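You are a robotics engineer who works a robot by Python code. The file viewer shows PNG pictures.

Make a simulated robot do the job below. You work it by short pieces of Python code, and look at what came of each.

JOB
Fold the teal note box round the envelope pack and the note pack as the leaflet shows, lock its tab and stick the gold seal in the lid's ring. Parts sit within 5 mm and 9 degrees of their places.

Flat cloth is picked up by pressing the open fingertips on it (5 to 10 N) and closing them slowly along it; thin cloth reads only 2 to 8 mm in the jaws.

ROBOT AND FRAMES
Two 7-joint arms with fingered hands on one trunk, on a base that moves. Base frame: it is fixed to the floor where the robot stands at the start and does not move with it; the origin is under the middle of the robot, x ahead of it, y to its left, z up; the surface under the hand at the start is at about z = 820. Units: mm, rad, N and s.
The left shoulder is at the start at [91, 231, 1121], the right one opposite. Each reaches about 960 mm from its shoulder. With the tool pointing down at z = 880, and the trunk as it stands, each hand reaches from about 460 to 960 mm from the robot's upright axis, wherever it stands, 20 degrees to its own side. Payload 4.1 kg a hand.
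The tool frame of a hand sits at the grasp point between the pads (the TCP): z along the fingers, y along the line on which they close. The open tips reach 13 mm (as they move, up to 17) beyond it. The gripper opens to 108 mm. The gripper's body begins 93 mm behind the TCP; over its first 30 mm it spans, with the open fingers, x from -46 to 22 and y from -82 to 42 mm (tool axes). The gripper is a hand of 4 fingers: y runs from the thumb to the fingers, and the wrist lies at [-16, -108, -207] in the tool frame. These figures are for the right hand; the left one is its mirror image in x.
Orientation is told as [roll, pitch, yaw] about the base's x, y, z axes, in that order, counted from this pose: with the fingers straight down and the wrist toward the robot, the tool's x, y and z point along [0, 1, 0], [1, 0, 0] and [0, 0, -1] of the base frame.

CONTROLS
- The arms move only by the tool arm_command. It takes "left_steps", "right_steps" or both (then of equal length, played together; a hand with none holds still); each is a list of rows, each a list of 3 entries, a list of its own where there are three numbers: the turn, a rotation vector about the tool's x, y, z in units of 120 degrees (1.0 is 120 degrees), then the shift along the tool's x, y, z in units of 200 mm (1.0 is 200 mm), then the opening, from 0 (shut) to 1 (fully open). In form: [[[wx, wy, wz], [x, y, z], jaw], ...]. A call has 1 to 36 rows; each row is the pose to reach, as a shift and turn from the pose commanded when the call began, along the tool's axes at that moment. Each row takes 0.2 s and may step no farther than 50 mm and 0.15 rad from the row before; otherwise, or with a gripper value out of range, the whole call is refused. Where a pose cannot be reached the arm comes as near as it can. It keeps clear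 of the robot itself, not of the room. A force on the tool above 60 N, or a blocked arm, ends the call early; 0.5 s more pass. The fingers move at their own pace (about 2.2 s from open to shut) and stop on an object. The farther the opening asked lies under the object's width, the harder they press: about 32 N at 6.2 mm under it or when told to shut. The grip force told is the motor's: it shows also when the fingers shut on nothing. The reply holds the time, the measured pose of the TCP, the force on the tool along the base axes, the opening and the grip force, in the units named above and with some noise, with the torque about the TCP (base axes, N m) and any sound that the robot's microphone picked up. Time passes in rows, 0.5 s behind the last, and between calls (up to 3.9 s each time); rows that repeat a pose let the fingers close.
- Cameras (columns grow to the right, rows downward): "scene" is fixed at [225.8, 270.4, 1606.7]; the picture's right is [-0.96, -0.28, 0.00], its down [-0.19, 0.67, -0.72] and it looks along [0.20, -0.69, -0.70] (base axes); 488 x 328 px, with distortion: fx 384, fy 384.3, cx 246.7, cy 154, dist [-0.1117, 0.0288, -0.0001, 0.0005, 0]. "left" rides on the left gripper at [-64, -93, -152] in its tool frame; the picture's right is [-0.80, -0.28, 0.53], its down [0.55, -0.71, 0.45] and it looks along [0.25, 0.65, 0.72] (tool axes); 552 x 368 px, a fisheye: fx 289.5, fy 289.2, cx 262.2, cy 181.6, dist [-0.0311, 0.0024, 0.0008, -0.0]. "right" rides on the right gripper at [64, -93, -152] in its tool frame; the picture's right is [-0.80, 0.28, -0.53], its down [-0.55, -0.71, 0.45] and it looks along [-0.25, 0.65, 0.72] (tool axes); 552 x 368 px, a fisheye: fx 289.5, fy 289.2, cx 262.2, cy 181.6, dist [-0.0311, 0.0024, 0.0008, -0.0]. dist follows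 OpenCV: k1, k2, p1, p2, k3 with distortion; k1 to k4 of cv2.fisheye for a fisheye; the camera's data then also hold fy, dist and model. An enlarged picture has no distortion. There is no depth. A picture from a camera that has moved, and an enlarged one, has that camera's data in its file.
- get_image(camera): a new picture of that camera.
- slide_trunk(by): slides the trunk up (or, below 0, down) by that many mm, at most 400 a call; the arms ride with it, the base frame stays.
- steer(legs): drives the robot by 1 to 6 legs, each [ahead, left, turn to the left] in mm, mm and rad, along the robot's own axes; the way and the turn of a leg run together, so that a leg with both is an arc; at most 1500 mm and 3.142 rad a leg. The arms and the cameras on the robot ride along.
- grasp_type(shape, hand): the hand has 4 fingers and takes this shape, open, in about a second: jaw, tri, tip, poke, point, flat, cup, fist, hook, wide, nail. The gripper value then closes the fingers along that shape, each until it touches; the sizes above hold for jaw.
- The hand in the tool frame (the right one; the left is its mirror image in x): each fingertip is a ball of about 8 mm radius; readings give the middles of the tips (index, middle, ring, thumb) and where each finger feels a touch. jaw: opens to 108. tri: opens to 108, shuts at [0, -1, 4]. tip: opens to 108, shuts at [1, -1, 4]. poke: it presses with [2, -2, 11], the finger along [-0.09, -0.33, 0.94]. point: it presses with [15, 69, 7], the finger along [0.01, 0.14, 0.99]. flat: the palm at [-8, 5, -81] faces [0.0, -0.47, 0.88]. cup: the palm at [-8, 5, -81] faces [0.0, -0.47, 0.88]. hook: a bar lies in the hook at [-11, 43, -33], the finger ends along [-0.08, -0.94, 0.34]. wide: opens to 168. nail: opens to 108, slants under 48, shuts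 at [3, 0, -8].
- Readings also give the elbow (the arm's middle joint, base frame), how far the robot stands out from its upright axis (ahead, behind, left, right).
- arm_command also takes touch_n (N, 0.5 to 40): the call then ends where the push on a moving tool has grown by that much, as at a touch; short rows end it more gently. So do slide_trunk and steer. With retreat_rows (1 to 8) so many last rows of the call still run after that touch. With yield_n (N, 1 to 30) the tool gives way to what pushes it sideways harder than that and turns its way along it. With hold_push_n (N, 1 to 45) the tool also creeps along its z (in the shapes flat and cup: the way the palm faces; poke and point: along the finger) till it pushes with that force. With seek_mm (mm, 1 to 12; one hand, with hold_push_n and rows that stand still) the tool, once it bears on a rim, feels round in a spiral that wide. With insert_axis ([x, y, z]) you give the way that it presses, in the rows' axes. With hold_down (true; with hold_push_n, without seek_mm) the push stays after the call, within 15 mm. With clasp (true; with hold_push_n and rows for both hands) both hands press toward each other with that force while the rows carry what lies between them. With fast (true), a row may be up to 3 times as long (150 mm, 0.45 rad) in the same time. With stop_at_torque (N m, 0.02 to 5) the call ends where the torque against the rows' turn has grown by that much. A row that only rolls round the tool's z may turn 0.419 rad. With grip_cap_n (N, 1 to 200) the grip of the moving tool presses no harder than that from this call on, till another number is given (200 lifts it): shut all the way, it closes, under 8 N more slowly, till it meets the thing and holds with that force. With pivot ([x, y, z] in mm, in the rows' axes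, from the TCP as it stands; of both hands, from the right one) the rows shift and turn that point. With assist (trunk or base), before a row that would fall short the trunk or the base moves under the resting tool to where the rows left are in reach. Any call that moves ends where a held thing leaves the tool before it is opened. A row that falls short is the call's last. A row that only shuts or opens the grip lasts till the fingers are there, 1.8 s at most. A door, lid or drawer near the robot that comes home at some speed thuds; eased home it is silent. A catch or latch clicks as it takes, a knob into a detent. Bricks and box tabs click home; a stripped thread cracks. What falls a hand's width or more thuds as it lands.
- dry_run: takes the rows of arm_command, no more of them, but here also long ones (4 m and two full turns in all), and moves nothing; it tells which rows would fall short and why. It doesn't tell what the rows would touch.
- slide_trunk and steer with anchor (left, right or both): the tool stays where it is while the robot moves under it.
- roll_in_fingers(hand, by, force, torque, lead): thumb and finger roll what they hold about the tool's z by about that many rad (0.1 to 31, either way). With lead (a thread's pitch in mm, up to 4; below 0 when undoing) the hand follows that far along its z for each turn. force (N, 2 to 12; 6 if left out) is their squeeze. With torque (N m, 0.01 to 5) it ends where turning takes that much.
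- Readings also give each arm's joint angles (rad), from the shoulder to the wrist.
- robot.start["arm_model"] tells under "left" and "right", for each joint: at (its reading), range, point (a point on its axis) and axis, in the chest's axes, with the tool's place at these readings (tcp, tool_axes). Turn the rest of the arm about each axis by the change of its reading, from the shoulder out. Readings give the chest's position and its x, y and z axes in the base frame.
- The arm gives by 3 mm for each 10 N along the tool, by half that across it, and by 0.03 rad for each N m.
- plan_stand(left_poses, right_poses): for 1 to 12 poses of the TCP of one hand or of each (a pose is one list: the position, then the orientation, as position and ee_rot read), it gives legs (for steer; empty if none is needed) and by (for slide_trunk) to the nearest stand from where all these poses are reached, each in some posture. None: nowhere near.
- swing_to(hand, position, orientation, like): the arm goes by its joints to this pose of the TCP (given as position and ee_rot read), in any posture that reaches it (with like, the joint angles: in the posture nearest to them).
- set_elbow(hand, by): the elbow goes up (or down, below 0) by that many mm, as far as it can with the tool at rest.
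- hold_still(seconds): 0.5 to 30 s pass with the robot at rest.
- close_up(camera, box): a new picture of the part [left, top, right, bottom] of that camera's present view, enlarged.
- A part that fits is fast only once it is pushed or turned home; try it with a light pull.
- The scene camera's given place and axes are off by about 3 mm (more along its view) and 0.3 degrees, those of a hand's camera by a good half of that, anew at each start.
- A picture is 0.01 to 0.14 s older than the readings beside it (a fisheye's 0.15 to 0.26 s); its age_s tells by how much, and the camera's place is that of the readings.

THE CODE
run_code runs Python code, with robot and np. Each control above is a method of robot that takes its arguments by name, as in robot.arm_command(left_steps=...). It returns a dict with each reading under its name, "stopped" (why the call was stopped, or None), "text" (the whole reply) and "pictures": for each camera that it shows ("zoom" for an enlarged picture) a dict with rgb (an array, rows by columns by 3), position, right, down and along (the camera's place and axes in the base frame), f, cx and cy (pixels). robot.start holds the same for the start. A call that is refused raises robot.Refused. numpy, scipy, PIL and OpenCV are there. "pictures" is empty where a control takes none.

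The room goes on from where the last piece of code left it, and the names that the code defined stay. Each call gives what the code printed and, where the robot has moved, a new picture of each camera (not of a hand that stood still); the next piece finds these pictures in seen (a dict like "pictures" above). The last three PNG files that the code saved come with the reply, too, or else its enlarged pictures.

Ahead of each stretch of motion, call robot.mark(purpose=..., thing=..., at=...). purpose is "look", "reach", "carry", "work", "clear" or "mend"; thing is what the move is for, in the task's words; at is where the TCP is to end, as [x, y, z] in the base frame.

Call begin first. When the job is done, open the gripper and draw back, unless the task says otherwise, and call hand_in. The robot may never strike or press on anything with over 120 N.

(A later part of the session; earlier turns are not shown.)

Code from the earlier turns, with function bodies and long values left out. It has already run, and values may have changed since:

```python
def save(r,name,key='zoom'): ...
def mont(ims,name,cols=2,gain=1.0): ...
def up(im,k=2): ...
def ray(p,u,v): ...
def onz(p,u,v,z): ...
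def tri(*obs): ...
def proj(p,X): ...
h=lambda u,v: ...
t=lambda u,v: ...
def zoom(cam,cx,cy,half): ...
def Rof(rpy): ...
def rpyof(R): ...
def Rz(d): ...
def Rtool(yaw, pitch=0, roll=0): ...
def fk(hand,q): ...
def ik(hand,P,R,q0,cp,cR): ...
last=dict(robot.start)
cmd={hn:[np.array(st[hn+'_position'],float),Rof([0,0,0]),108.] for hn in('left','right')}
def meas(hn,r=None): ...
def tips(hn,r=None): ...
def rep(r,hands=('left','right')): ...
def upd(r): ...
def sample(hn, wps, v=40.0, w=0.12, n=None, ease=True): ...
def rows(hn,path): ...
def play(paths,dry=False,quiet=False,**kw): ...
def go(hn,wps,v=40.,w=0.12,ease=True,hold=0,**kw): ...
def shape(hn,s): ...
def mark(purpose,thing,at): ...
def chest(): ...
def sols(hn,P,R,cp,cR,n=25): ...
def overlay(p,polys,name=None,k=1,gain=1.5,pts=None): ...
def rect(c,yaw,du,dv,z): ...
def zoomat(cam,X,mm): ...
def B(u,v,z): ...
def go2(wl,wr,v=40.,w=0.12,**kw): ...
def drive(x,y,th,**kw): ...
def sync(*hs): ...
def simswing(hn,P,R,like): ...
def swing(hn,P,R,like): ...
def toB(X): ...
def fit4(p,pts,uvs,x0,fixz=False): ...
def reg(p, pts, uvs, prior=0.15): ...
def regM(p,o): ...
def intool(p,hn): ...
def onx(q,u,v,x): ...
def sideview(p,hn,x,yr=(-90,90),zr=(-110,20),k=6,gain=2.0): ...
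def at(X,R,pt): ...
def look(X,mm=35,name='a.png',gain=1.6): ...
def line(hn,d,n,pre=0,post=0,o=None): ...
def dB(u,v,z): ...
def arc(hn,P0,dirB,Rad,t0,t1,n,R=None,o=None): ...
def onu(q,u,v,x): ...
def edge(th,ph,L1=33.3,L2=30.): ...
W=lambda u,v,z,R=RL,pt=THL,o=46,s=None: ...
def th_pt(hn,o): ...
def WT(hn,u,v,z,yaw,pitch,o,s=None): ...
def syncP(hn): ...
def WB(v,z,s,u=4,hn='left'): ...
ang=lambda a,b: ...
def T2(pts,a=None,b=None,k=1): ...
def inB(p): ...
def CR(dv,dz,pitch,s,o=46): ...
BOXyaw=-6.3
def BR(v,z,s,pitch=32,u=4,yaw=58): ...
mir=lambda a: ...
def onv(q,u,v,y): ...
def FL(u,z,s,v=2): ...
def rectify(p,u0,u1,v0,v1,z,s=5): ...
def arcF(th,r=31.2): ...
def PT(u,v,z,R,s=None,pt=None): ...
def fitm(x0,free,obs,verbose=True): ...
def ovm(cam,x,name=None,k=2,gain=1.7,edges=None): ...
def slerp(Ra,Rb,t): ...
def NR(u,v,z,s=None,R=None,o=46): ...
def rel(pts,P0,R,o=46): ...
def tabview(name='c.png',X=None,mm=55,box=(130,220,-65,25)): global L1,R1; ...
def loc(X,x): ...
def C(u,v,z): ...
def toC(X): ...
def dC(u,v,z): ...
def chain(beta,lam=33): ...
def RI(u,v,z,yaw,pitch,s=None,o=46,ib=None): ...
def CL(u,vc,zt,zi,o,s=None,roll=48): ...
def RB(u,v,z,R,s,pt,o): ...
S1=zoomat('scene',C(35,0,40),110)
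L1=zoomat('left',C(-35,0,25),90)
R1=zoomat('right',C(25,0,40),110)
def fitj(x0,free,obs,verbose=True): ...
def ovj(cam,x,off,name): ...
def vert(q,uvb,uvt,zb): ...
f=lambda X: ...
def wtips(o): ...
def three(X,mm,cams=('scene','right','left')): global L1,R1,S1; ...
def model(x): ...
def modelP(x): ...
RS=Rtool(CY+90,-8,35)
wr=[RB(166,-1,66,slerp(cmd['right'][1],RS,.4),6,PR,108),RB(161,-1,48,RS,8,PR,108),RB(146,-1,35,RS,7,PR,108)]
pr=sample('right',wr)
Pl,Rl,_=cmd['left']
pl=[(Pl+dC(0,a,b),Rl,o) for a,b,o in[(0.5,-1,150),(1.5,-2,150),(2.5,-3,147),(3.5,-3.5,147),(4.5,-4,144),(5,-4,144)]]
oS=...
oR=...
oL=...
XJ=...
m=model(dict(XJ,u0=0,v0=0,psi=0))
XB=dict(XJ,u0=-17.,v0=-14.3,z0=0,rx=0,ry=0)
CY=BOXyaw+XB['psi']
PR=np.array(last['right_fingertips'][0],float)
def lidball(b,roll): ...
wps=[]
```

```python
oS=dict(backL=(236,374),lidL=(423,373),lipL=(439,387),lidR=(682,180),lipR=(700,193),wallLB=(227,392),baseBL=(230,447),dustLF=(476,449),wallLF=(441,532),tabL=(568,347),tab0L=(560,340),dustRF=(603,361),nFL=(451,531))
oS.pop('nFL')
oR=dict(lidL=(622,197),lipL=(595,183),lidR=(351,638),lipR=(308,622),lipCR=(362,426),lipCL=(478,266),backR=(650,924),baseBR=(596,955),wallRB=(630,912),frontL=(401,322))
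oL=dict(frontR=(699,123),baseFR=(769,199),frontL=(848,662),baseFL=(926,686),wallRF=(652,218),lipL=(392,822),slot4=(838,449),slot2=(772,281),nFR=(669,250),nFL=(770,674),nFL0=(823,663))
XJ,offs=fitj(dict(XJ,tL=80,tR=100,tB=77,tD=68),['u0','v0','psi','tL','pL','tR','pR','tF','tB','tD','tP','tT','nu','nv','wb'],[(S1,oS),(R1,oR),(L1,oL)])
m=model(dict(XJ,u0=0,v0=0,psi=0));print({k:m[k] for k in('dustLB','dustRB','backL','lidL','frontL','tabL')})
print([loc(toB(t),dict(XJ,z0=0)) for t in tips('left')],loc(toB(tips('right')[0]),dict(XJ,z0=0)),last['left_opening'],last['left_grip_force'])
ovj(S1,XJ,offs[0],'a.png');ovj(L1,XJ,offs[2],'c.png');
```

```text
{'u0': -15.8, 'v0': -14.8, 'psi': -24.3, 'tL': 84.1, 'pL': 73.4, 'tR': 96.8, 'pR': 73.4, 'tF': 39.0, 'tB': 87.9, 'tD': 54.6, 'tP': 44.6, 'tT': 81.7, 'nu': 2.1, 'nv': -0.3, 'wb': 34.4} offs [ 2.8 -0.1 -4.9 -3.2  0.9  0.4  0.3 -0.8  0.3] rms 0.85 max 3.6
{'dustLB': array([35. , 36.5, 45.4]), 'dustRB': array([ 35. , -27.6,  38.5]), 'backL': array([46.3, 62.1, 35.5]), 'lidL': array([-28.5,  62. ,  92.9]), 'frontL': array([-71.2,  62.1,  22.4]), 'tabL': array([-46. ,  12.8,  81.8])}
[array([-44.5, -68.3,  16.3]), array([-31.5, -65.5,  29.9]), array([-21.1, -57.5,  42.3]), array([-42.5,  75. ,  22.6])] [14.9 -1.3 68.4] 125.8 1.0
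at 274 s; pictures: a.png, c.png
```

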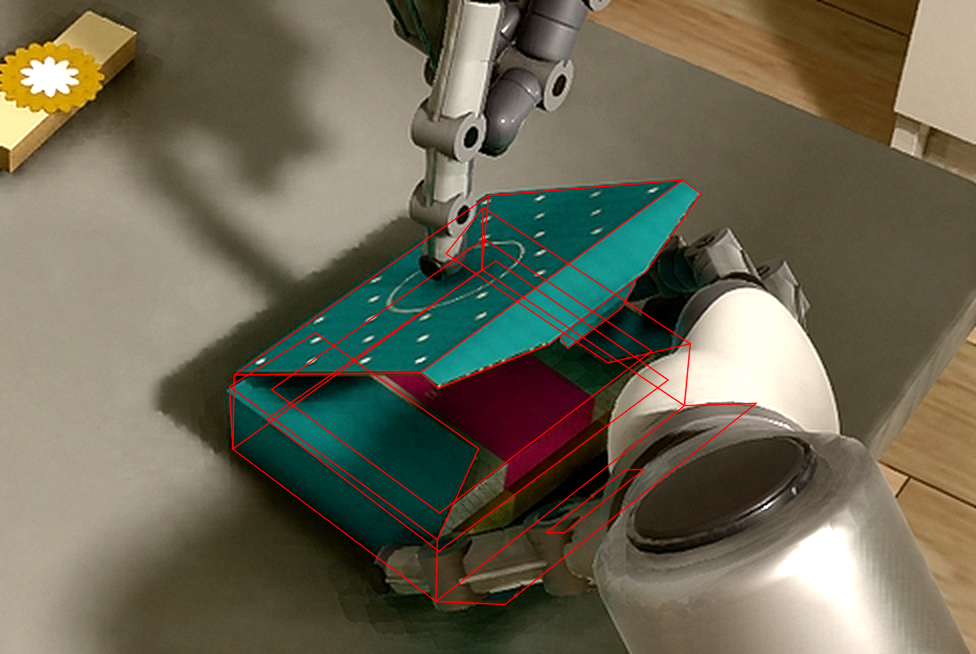

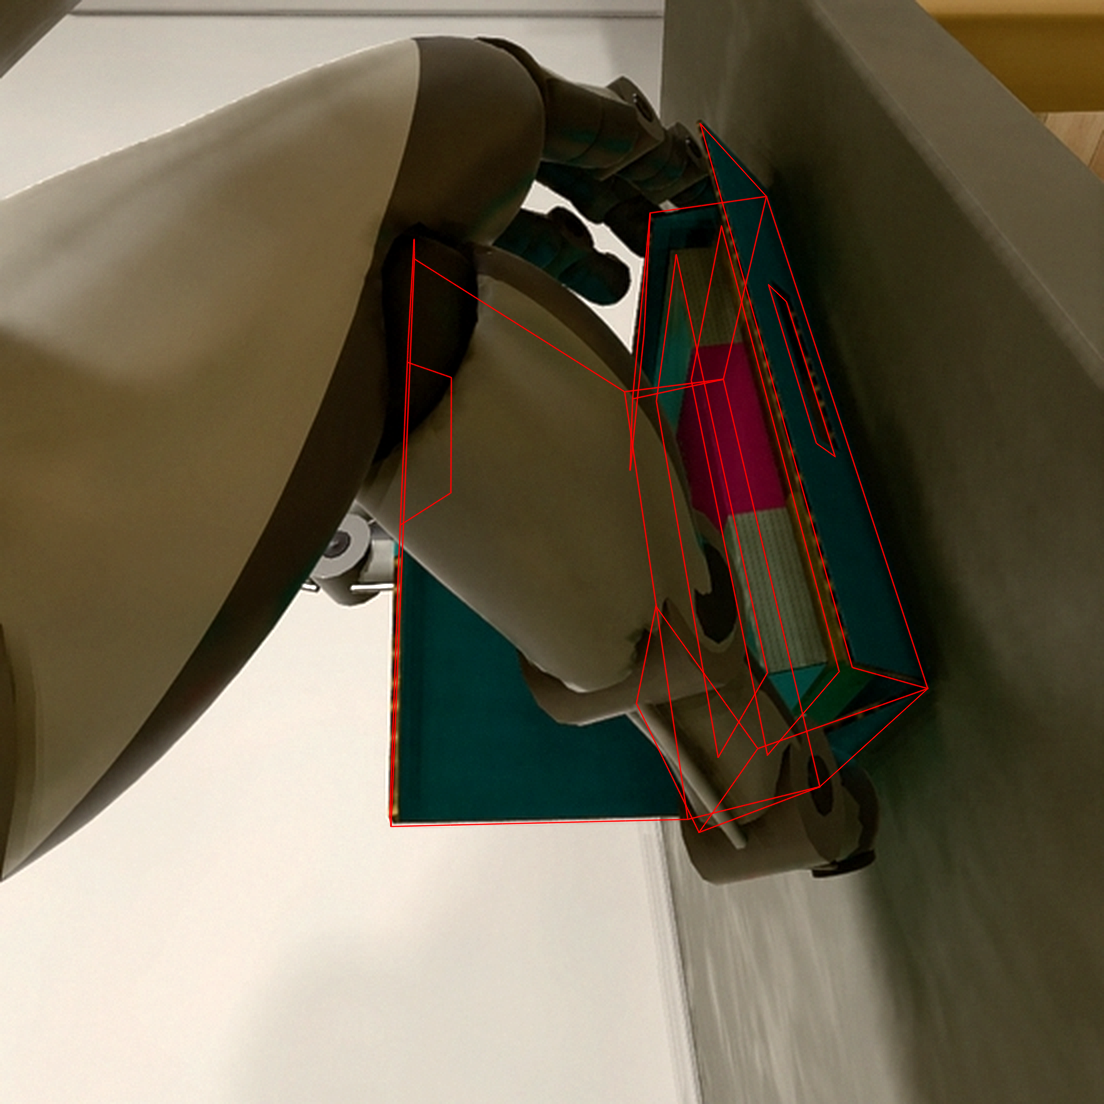

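```python
syncP('left')
Pl,Rl,_=cmd['left'];print(toC(Pl))
RF=Rtool(CY-90,5,56)
pl=[(Pl+dC(-1,1,1),Rl,155.),(Pl+dC(-3,2,3),Rl,166.),(Pl+dC(-7,2,6),Rl,168.)]
keep=list(cmd['left']);cmd['left']=list(pl[-1])
pl+=sample('left',[(C(-62,3,36),slerp(Rl,RF,.4),168,10),(C(-98,1,42),RF,168,14)]);cmd['left']=keep
P0=cmd['right'][0].copy();Rr=cmd['right'][1];R2=Rtool(CY+90,-8,5)
b0=toC(P0+Rr@PR);print(b0)
pr=[tuple(cmd['right'])]*3+sample('right',[RB(b0[0]-4.5,b0[1],b0[2]-6.2,slerp(Rr,R2,.5),3,PR,108),RB(b0[0]-8,b0[1],b0[2]-12.8,R2,3,PR,108)])
print(len(pl),len(pr))
mark('reach','front wall',pl[-1][0])
r=play({'left':pl,'right':pr})
r=shape('left','tip');rep(r)
print([toC(t) for t in tips('left')],toC(tips('right')[0]))
three(C(-10,0,35),95)
```

```text
[-39.8   4.5  18. ]
[16.8  0.  69.3]
9 9
t 276.0 stopped None
left [214.9, -422.2, 860.6] rot [  55.9   -4.9 -121. ] F [-0.1, 0.3, 0.3] T [0.0, 0.01, -0.03] open 164.2 grip 0.0
   tips [[-8.9, 91.2, -18.2], [9.9, 90.7, -19.0], [27.8, 92.0, -22.8], [10.3, -88.3, -15.7]] cmd-meas [-1.6  1.   1.4]
right [280.3, -544.0, 882.8] rot [ 5.3  7.4 58.7] F [1.1, 0.5, 1.0] T [0.11, -0.01, 0.0] open 0.1 grip 0.1
   tips [[14.9, 68.2, 0.2], [-11.3, -6.5, -60.8], [-26.9, -10.9, -68.0], [11.4, 34.4, -29.0]] cmd-meas [2.7 1.8 1.8]
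  > right_touch: [[19.8, 73.4, 6.2], -, -, -]
  > left joints allow a turn about the tool's z of: [2.618, -1.396]
  > right joints allow a turn about the tool's z of: [2.618, -3.142]
t 276.9 stopped None
left [214.9, -422.2, 860.7] rot [  55.9   -4.9 -121. ] F [-0.1, 0.4, 0.4] T [0.02, 0.0, -0.02] open 105.3 grip 0.2
   tips [[-0.1, 62.4, 2.9], [10.0, -3.4, -46.8], [26.9, -6.7, -54.5], [7.5, -61.7, 2.7]] cmd-meas [-1.6  1.   1.3]
right [280.9, -544.0, 882.8] rot [ 5.3  7.4 58.7] F [1.1, 0.5, 0.9] T [0.09, -0.05, -0.01] open 103.5 grip 0.1
   tips [[14.3, 65.2, 0.7], [-11.3, -6.5, -60.8], [-26.9, -10.9, -68.0], [11.4, 34.4, -29.0]] cmd-meas [2.1 1.8 1.8]
  > right_touch: [[19.9, 71.4, 5.9], -, -, -]
[array([-93.7, -61.4,  44.4]), array([-129.3,    7.2,   74.8]), array([-126.2,   12.1,   92.7]), array([-89.8,  62.8,  40.1])] [ 9.3 -4.5 55. ]
at 277 s; pictures: scene, right, left, a.png, b.png, c.png
```

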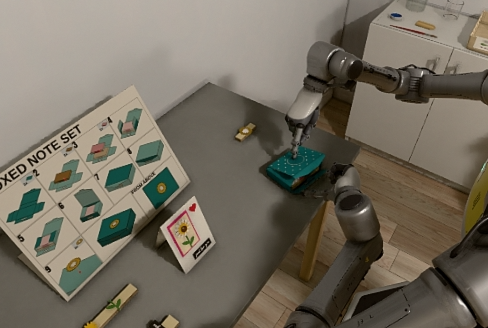

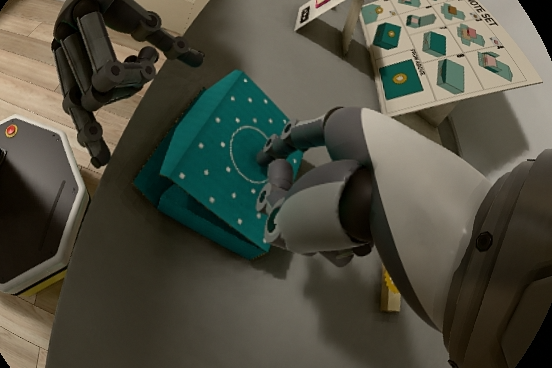

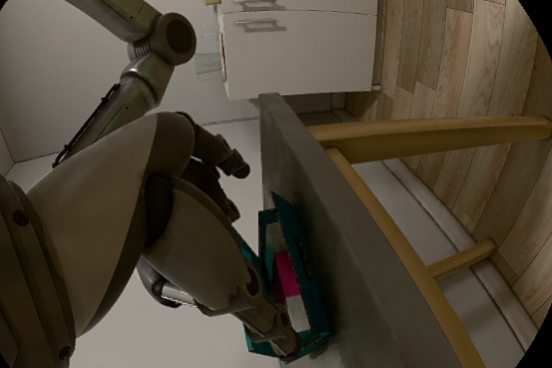

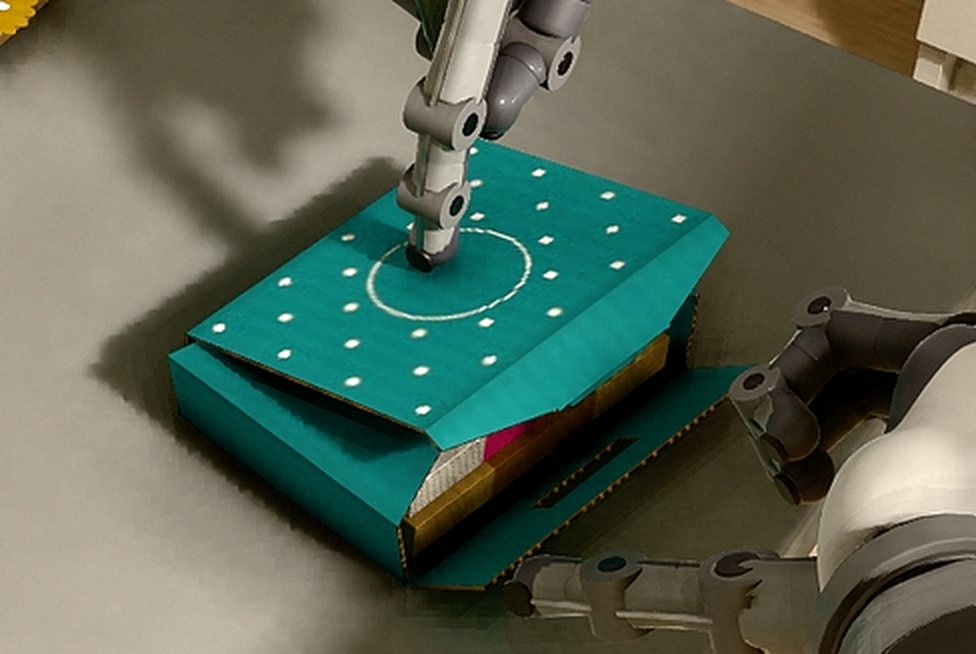

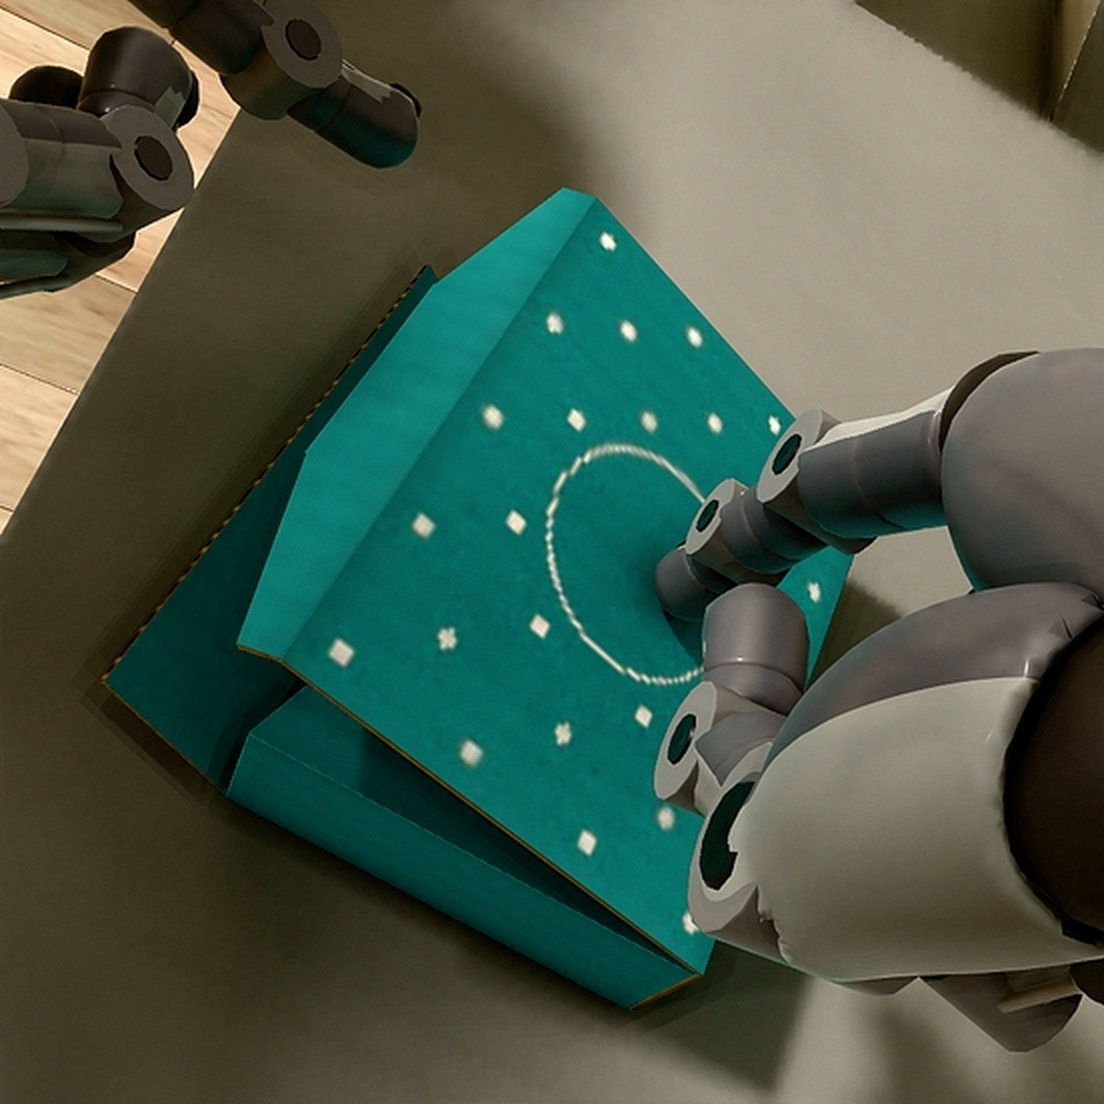

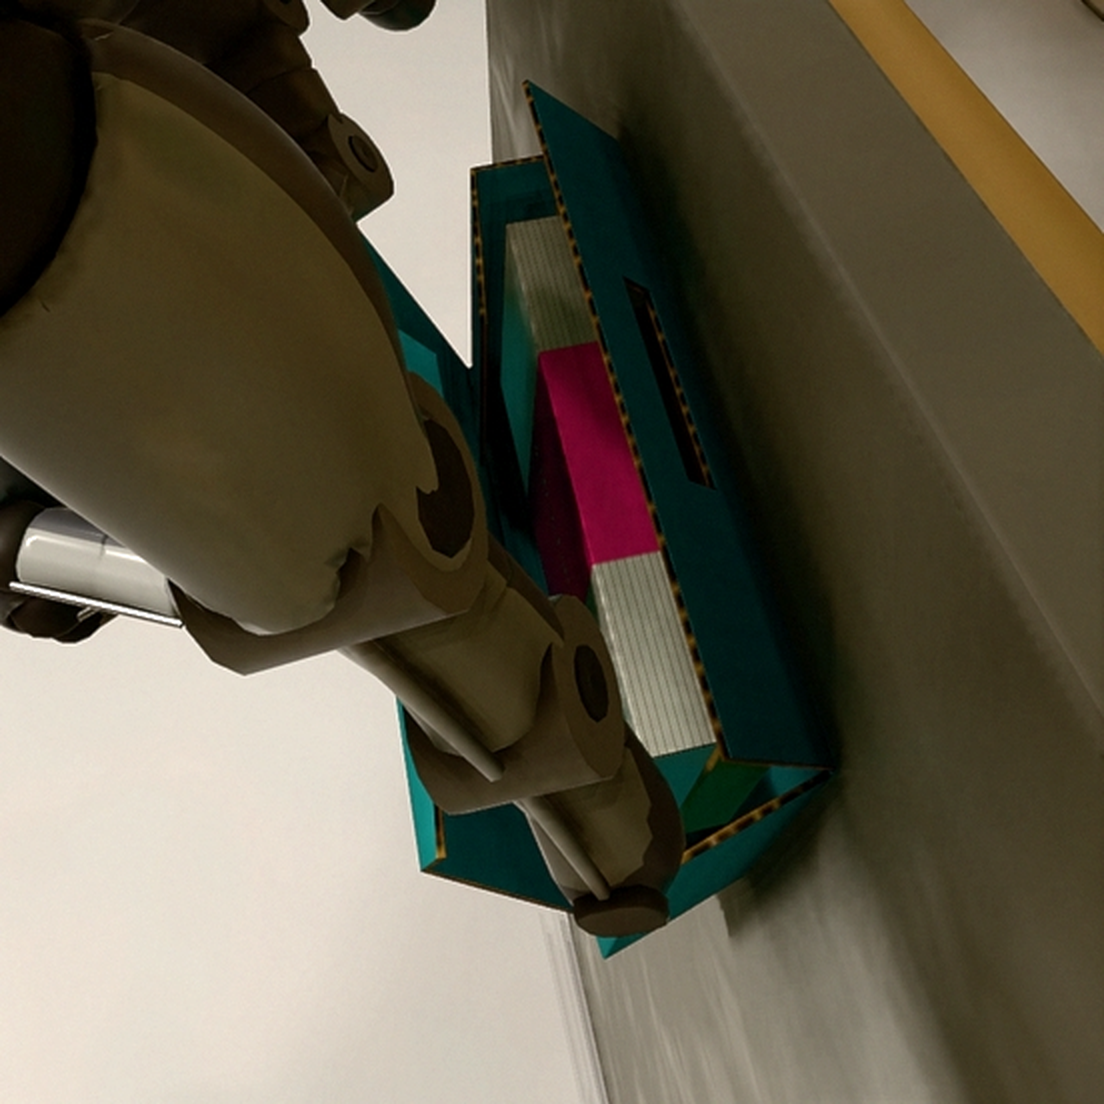

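```python
oS=dict(backL=(189,335),lidL=(427,433),lipL=(442,451),lidR=(711,213),lipR=(729,233),wallLB=(169,357),baseBL=(180,413),wallLF=(399,529),baseFL=(408,585),frontL=(488,587),lipCL=(557,411),lipCR=(668,326),baseFR=(687,367),slot2=(638,438),slot4=(534,505))
oR=dict(lidL=(595,199),lipL=(564,187),lidR=(283,663),lipR=(238,645),lipCR=(305,452),lipCL=(434,284),backR=(701,974),baseBR=(633,1008),frontL=(429,266),frontR=(104,680),wallRF=(247,740),baseFR=(226,793))
oL=dict(frontR=(526,81),baseFR=(617,140),frontL=(724,760),baseFL=(836,770),wallRF=(473,170),lidL=(421,871),lipL=(443,859),wallLB=(606,958),slot4=(716,490),slot3=(650,290),slot2=(624,276),slot1=(688,482),nFR=(507,224),nFL=(653,756),nFL0=(715,743))
XJ,offs=fitj(dict(XJ,tD=72),['u0','v0','psi','tL','tR','tF','tB','tD','tP','nu','nv','wb','wl','wf','s0','s1','W'],[(S1,oS),(R1,oR),(L1,oL)])
m=model(dict(XJ,u0=0,v0=0,psi=0));print({k:m[k] for k in('backL','lidL','lipCL','frontL','tabL')})
print([loc(toB(t),dict(XJ,z0=0)) for t in tips('left')],loc(toB(tips('right')[0]),dict(XJ,z0=0)))
ovj(S1,XJ,offs[0],'a.png');ovj(L1,XJ,offs[2],'c.png');
```

```text
{'u0': -16.9, 'v0': -13.5, 'psi': -24.5, 'tL': 76.2, 'tR': 90.1, 'tF': 39.9, 'tB': 91.4, 'tD': 70.2, 'tP': 41.0, 'nu': 2.9, 'nv': 0.1, 'wb': 34.5, 'wl': 92.9, 'wf': 33.6, 's0': 10.4, 's1': 18.5, 'W': 45.2} offs [ 2.9 -0.2 -3.6 -2.5  1.   0.4 -0.4 -0.8  2.3] rms 0.5 max 1.3
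{'backL': array([44.4, 62.1, 35.6]), 'lidL': array([-43.8,  62. ,  65. ]), 'lipCL': array([-59.9,  23.4,  58.2]), 'frontL': array([-71. ,  62.1,  22.7]), 'tabL': array([-57.8,  12.9,  49.6])}
[array([-93.8, -61.7,  44.4]), array([-129. ,    7.1,   74.8]), array([-125.9,   11.9,   92.7]), array([-89.2,  62.4,  40.1])] [ 9.5 -5.3 55. ]
at 277 s; pictures: a.png, c.png
```

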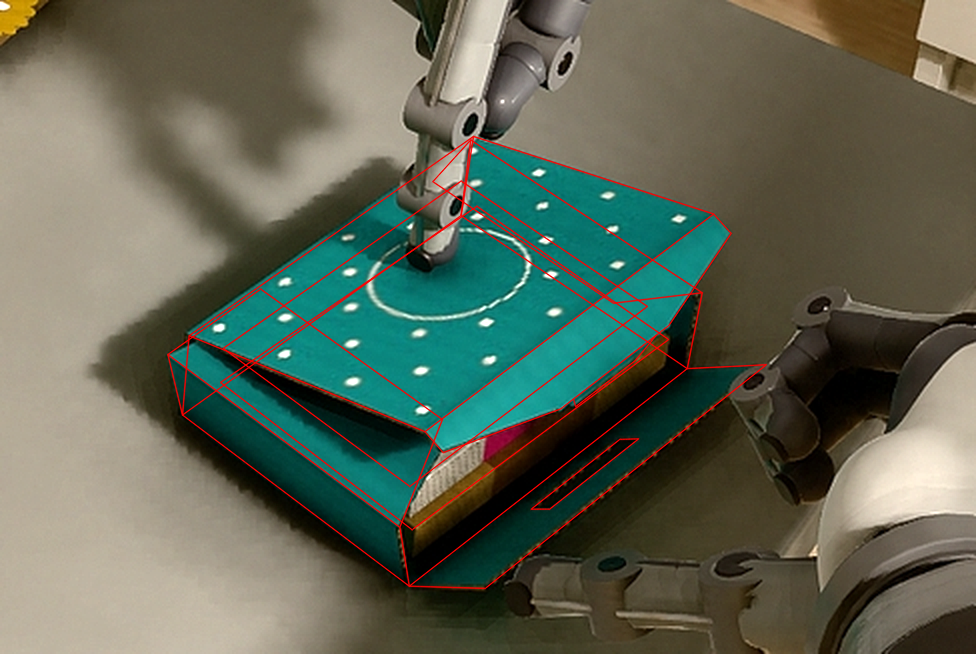

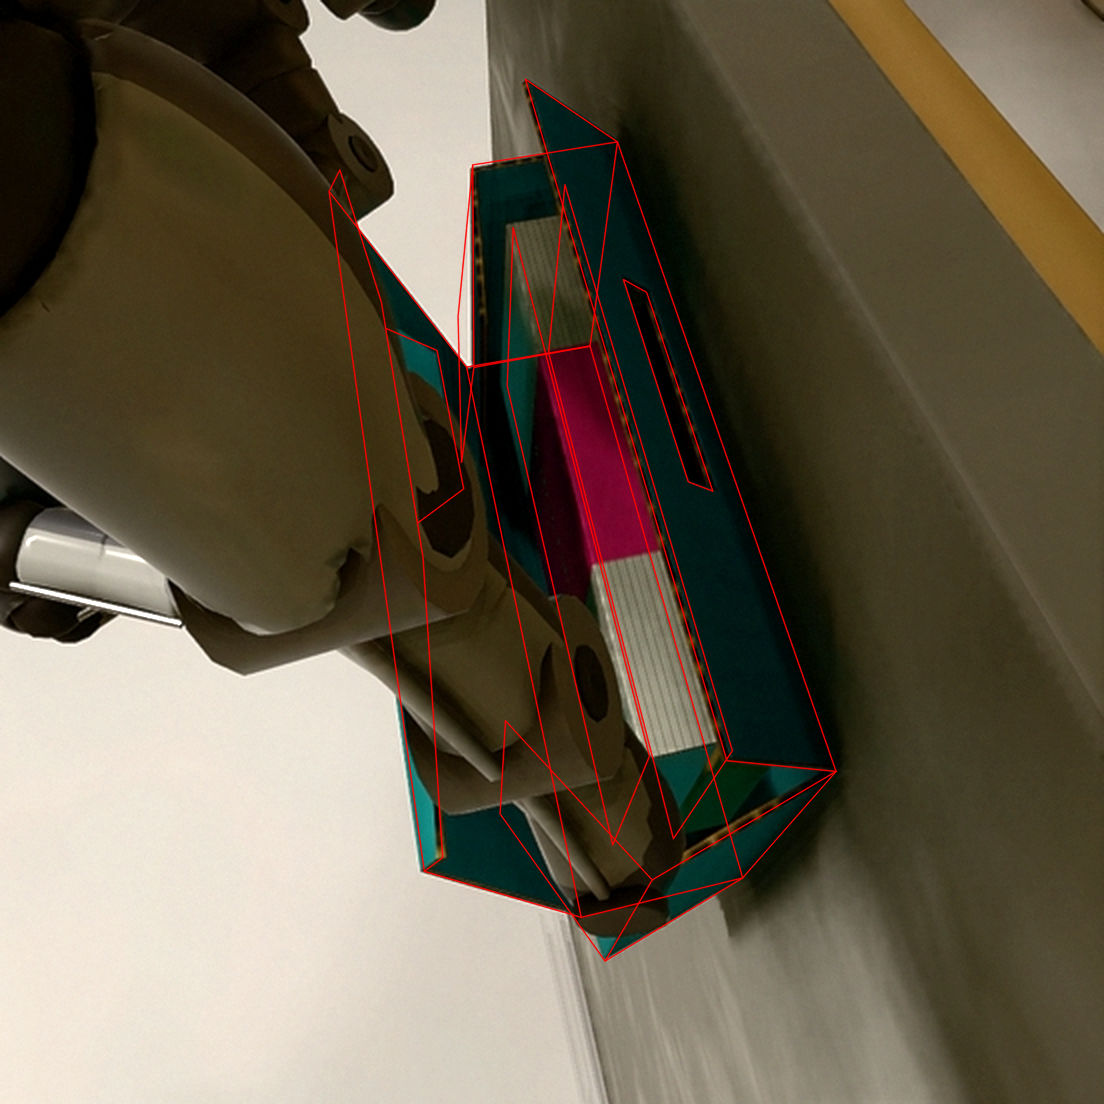

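```python
XB=dict(XJ,z0=0,rx=0,ry=0);CY=BOXyaw+XB['psi']
syncP('left')
RF=Rtool(CY-90+2.4,2.9,56);MID=np.array([2.7,0.2,3.2])
def TF(u,z,s=None,o=92,v=0,R=None):
    R=RF if R is None else R;return (at(C(u,v,z),R,MID),R,o)+((s,) if s else ())
wps=[TF(-88,22,8,94),TF(-81,13.5,5),TF(-73,13,3.5),TF(-65,14,3),TF(-58,14.5,2.5)]
mark('work','front wall',wps[-1][0])
r=go('left',wps)
print([toC(t) for t in tips('left')],toC(tips('right')[0]),last['right_ft_force'])
three(C(-20,0,30),90)
```

```text
t 280.4 stopped None
left [244.7, -439.9, 832.9] rot [  56.2   -3.  -118.4] F [-0.3, 0.5, -0.3] T [0.01, -0.03, 0.02] open 100.9 grip 7.9
   tips [[-1.3, 39.3, 8.2], [10.2, -2.0, -62.4], [27.5, -4.2, -71.6], [5.1, -44.1, 5.8]] cmd-meas [-1.1 -0.1  1.1]
  > left_touch: [[4.5, 46.3, 13.5], -, -, [12.3, -49.1, 13.7]]
  > right_touch: [[20.3, 73.6, 5.4], -, -, -]
  > left joints allow a turn about the tool's z of: [2.618, -1.222]
[array([-53.5, -38.6,   9.3]), array([-107.6,    3. ,   55.9]), array([-105.7,    6.3,   75.3]), array([-55.4,  45. ,  11.6])] [ 8.9 -3.6 55. ] [0.3, -0.4, 0.8]
at 280 s; pictures: scene, left, a.png, b.png, c.png
```

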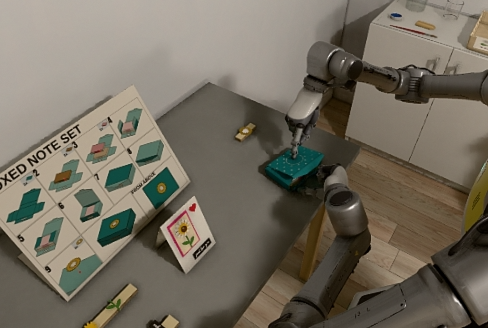

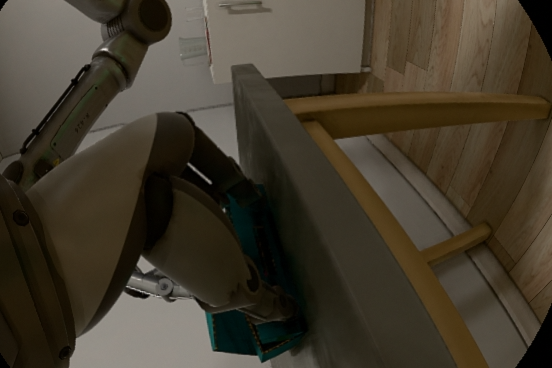

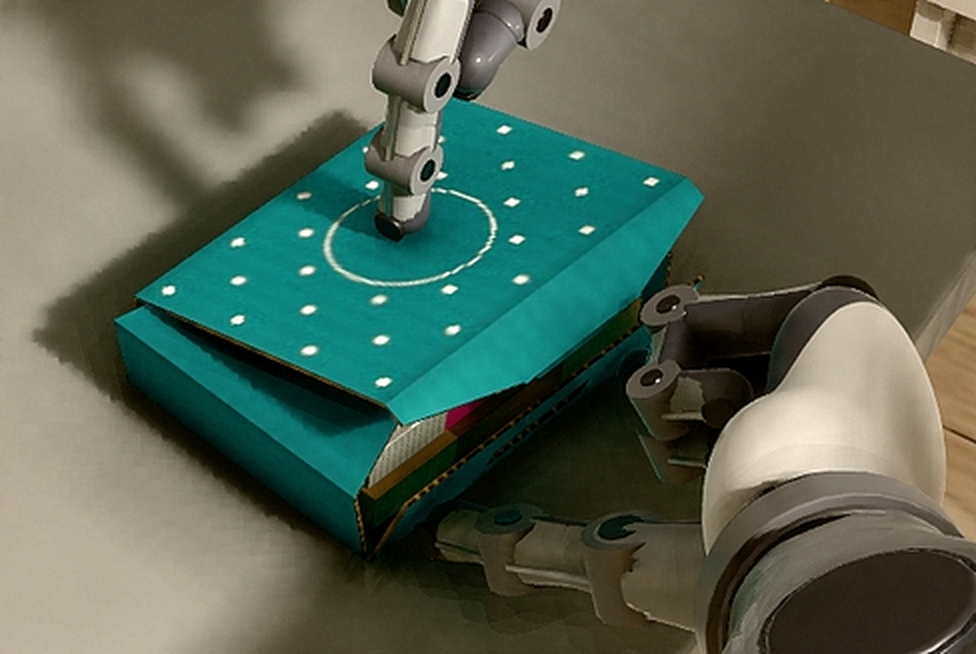

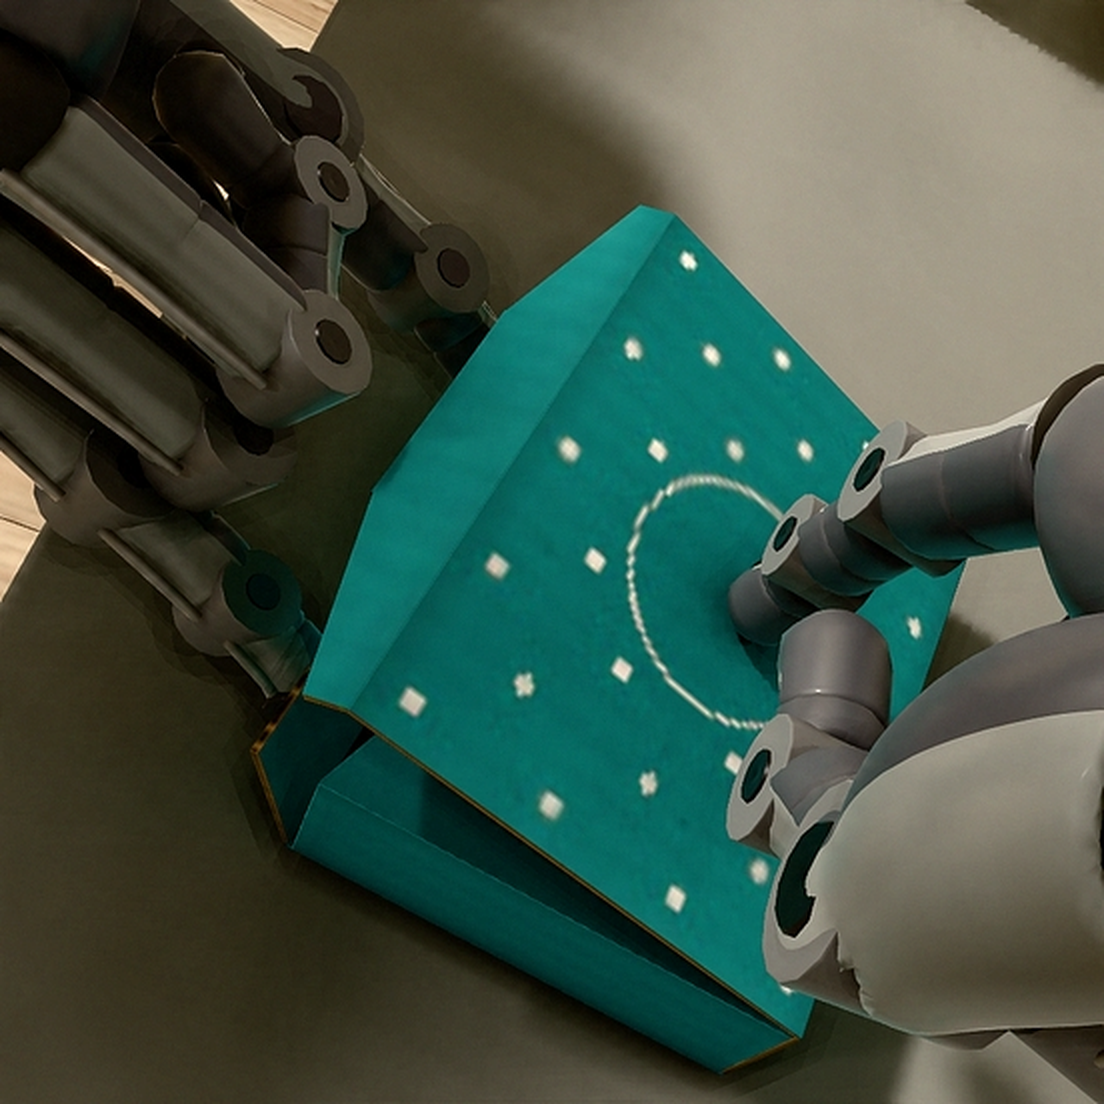

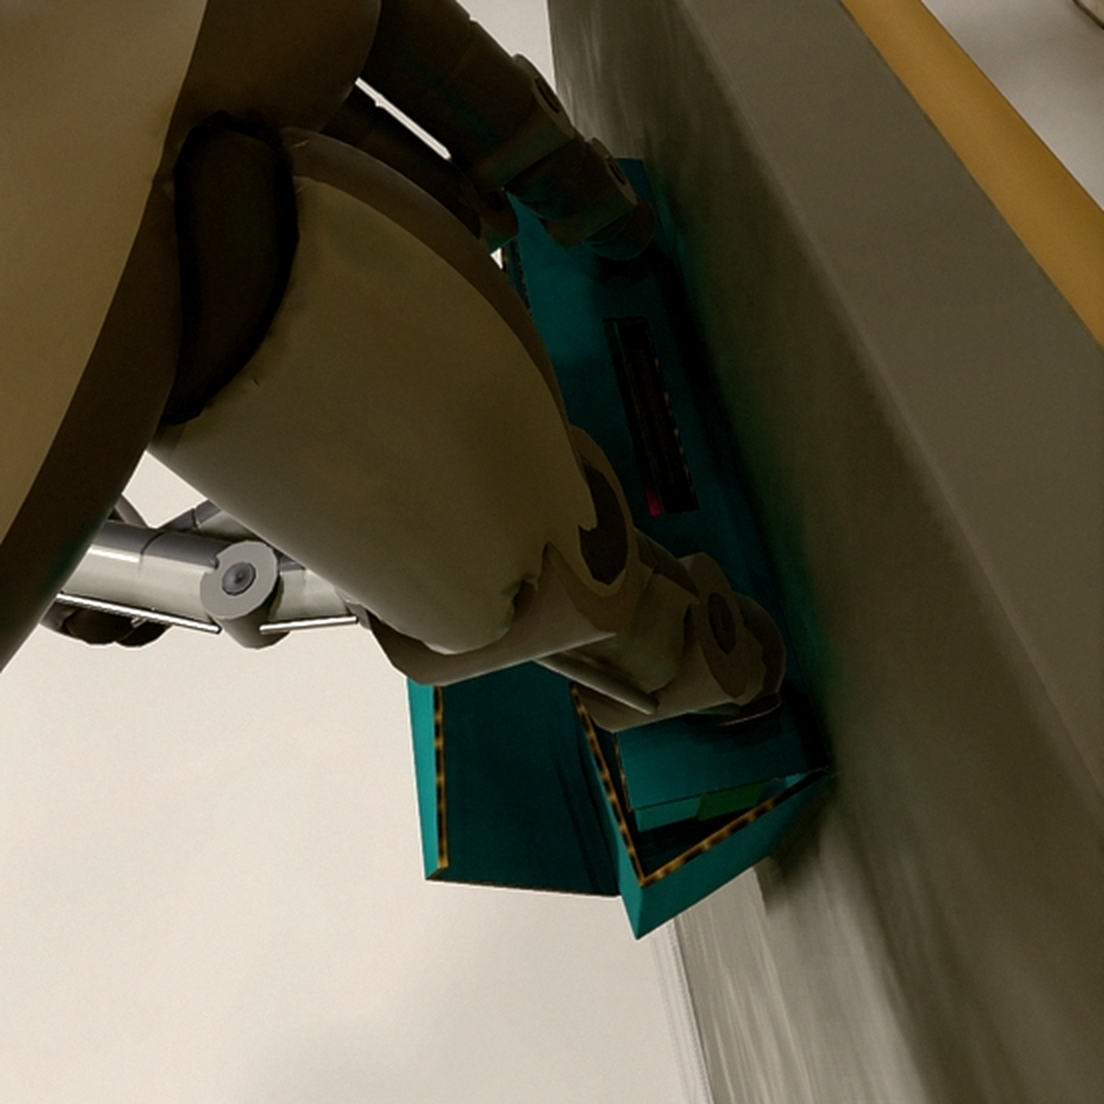

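```python
oS=dict(backL=(136,297),lidL=(388,407),lipL=(404,426),lidR=(685,176),lipR=(705,198),wallLB=(114,321),baseBL=(126,380),wallLF=(357,498),baseFL=(367,557),frontL=(401,513),lipCL=(524,383),lipCR=(641,298),frontR=(703,276))
oR=dict(lidL=(672,215),lipL=(641,205),lidR=(348,711),lipR=(304,696),lipCR=(372,491),lipCL=(503,313),backR=(800,1039),baseBR=(722,1073),frontR=(254,754),wallRF=(320,786),baseFR=(292,847))
oL=dict(baseFR=(642,159),frontL=(632,809),baseFL=(829,769),lidL=(426,879),lipL=(446,868),wallLB=(638,939),wallLF=(642,884),slot4=(697,509),slot3=(647,316),slot2=(604,319),slot1=(650,516))
XJ,offs=fitj(dict(XJ,tF=72),['u0','v0','psi','tL','tR','tF','tB','tD','tP','s0','s1'],[(S1,oS),(R1,oR),(L1,oL)])
m=model(dict(XJ,u0=0,v0=0,psi=0));print({k:m[k] for k in('backL','lidL','lipCL','frontL','tabL')})
print([loc(toB(t),dict(XJ,z0=0)) for t in tips('left')],loc(toB(tips('right')[0]),dict(XJ,z0=0)))
Pm,Rm=meas('left')
for k in (0,3): print('touch',loc(toB(Pm+Rm@np.array(last['left_touch'][k])),dict(XJ,z0=0)))
```

```text
{'u0': -13.2, 'v0': -14.9, 'psi': -24.4, 'tL': 76.3, 'tR': 90.1, 'tF': 70.6, 'tB': 92.2, 'tD': 70.8, 'tP': 41.5, 's0': 10.2, 's1': 19.3} offs [ 3.6  0.8 -2.6 -1.9  0.3  0.3 -1.7 -1.1  0.8] rms 0.46 max 1.7
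{'backL': array([43.9, 62.1, 35.6]), 'lidL': array([-45. ,  62. ,  62.8]), 'lipCL': array([-60.9,  23.4,  55.5]), 'frontL': array([-56.3,  62.1,  32.8]), 'tabL': array([-58.5,  12.9,  47. ])}
[array([-57.5, -38.7,   9.3]), array([-111.5,    2.9,   55.9]), array([-109.7,    6.2,   75.3]), array([-59.3,  44.9,  11.6])] [ 4.9 -3.8 55. ]
touch [-49.6 -45.3  11.5]
touch [-48.9  50.4  12.9]
at 280 s; pictures: none, as the robot has not moved
```

```python
XB=dict(XJ,z0=0,rx=0,ry=0);CY=BOXyaw+XB['psi']
syncP('left');MID=np.array([3.4,0.3,2.9]);print(toC(cmd['left'][0]+RF@MID))
pts=[(-63,15),(-64.5,17),(-65.5,18.7),(-65.5,19.5),(-63.5,20),(-61,20),(-58.7,19.7),(-56.7,19.2),(-55,18.7),(-54,18.5)]
pl=[TF(a,b,None,104) for a,b in pts]
P0=cmd['right'][0].copy();Rr=cmd['right'][1]
pr=[(P0+dC(0,0,-3.5*min(1,(k+1)/5)),Rr,108) for k in range(10)]
mark('work','front wall',pl[-1][0])
r=play({'left':pl,'right':pr})
print([toC(t) for t in tips('left')],toC(tips('right')[0]))
three(C(-20,0,30),90)
```

```text
[-60.9   0.5  14.1]
t 283.6 stopped None
left [248.4, -442.7, 839.4] rot [  56.3   -3.  -118.5] F [-1.0, 0.6, -0.1] T [-0.07, 0.01, -0.07] open 99.3 grip 0.1
   tips [[0.0, 56.7, 3.3], [10.6, -3.2, -51.3], [26.9, -8.1, -59.9], [6.8, -58.7, 2.2]] cmd-meas [ 2.  -1.1 -2.1]
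right [281.9, -544.2, 880.2] rot [ 5.   7.4 58.7] F [0.3, 0.0, 0.6] T [0.02, -0.03, -0.04] open 103.5 grip 0.1
   tips [[14.8, 68.4, -1.0], [-11.3, -6.5, -60.8], [-26.9, -10.9, -68.0], [11.4, 34.4, -29.0]] cmd-meas [1.1 2.  0.9]
  > left_touch: [[5.1, 61.2, 9.2], -, -, -]
  > right_touch: [[19.3, 72.9, 6.3], -, -, -]
  > left joints allow a turn about the tool's z of: [2.618, -1.222]
  > right joints allow a turn about the tool's z of: [2.618, -3.142]
[array([-55.7, -56.6,  20.5]), array([-97.5,   3.7,  56.5]), array([-95.9,   9.6,  74.5]), array([-57.2,  59. ,  20.8])] [ 6.2 -1.8 53.7]
at 284 s; pictures: scene, left, a.png, b.png, c.png
```

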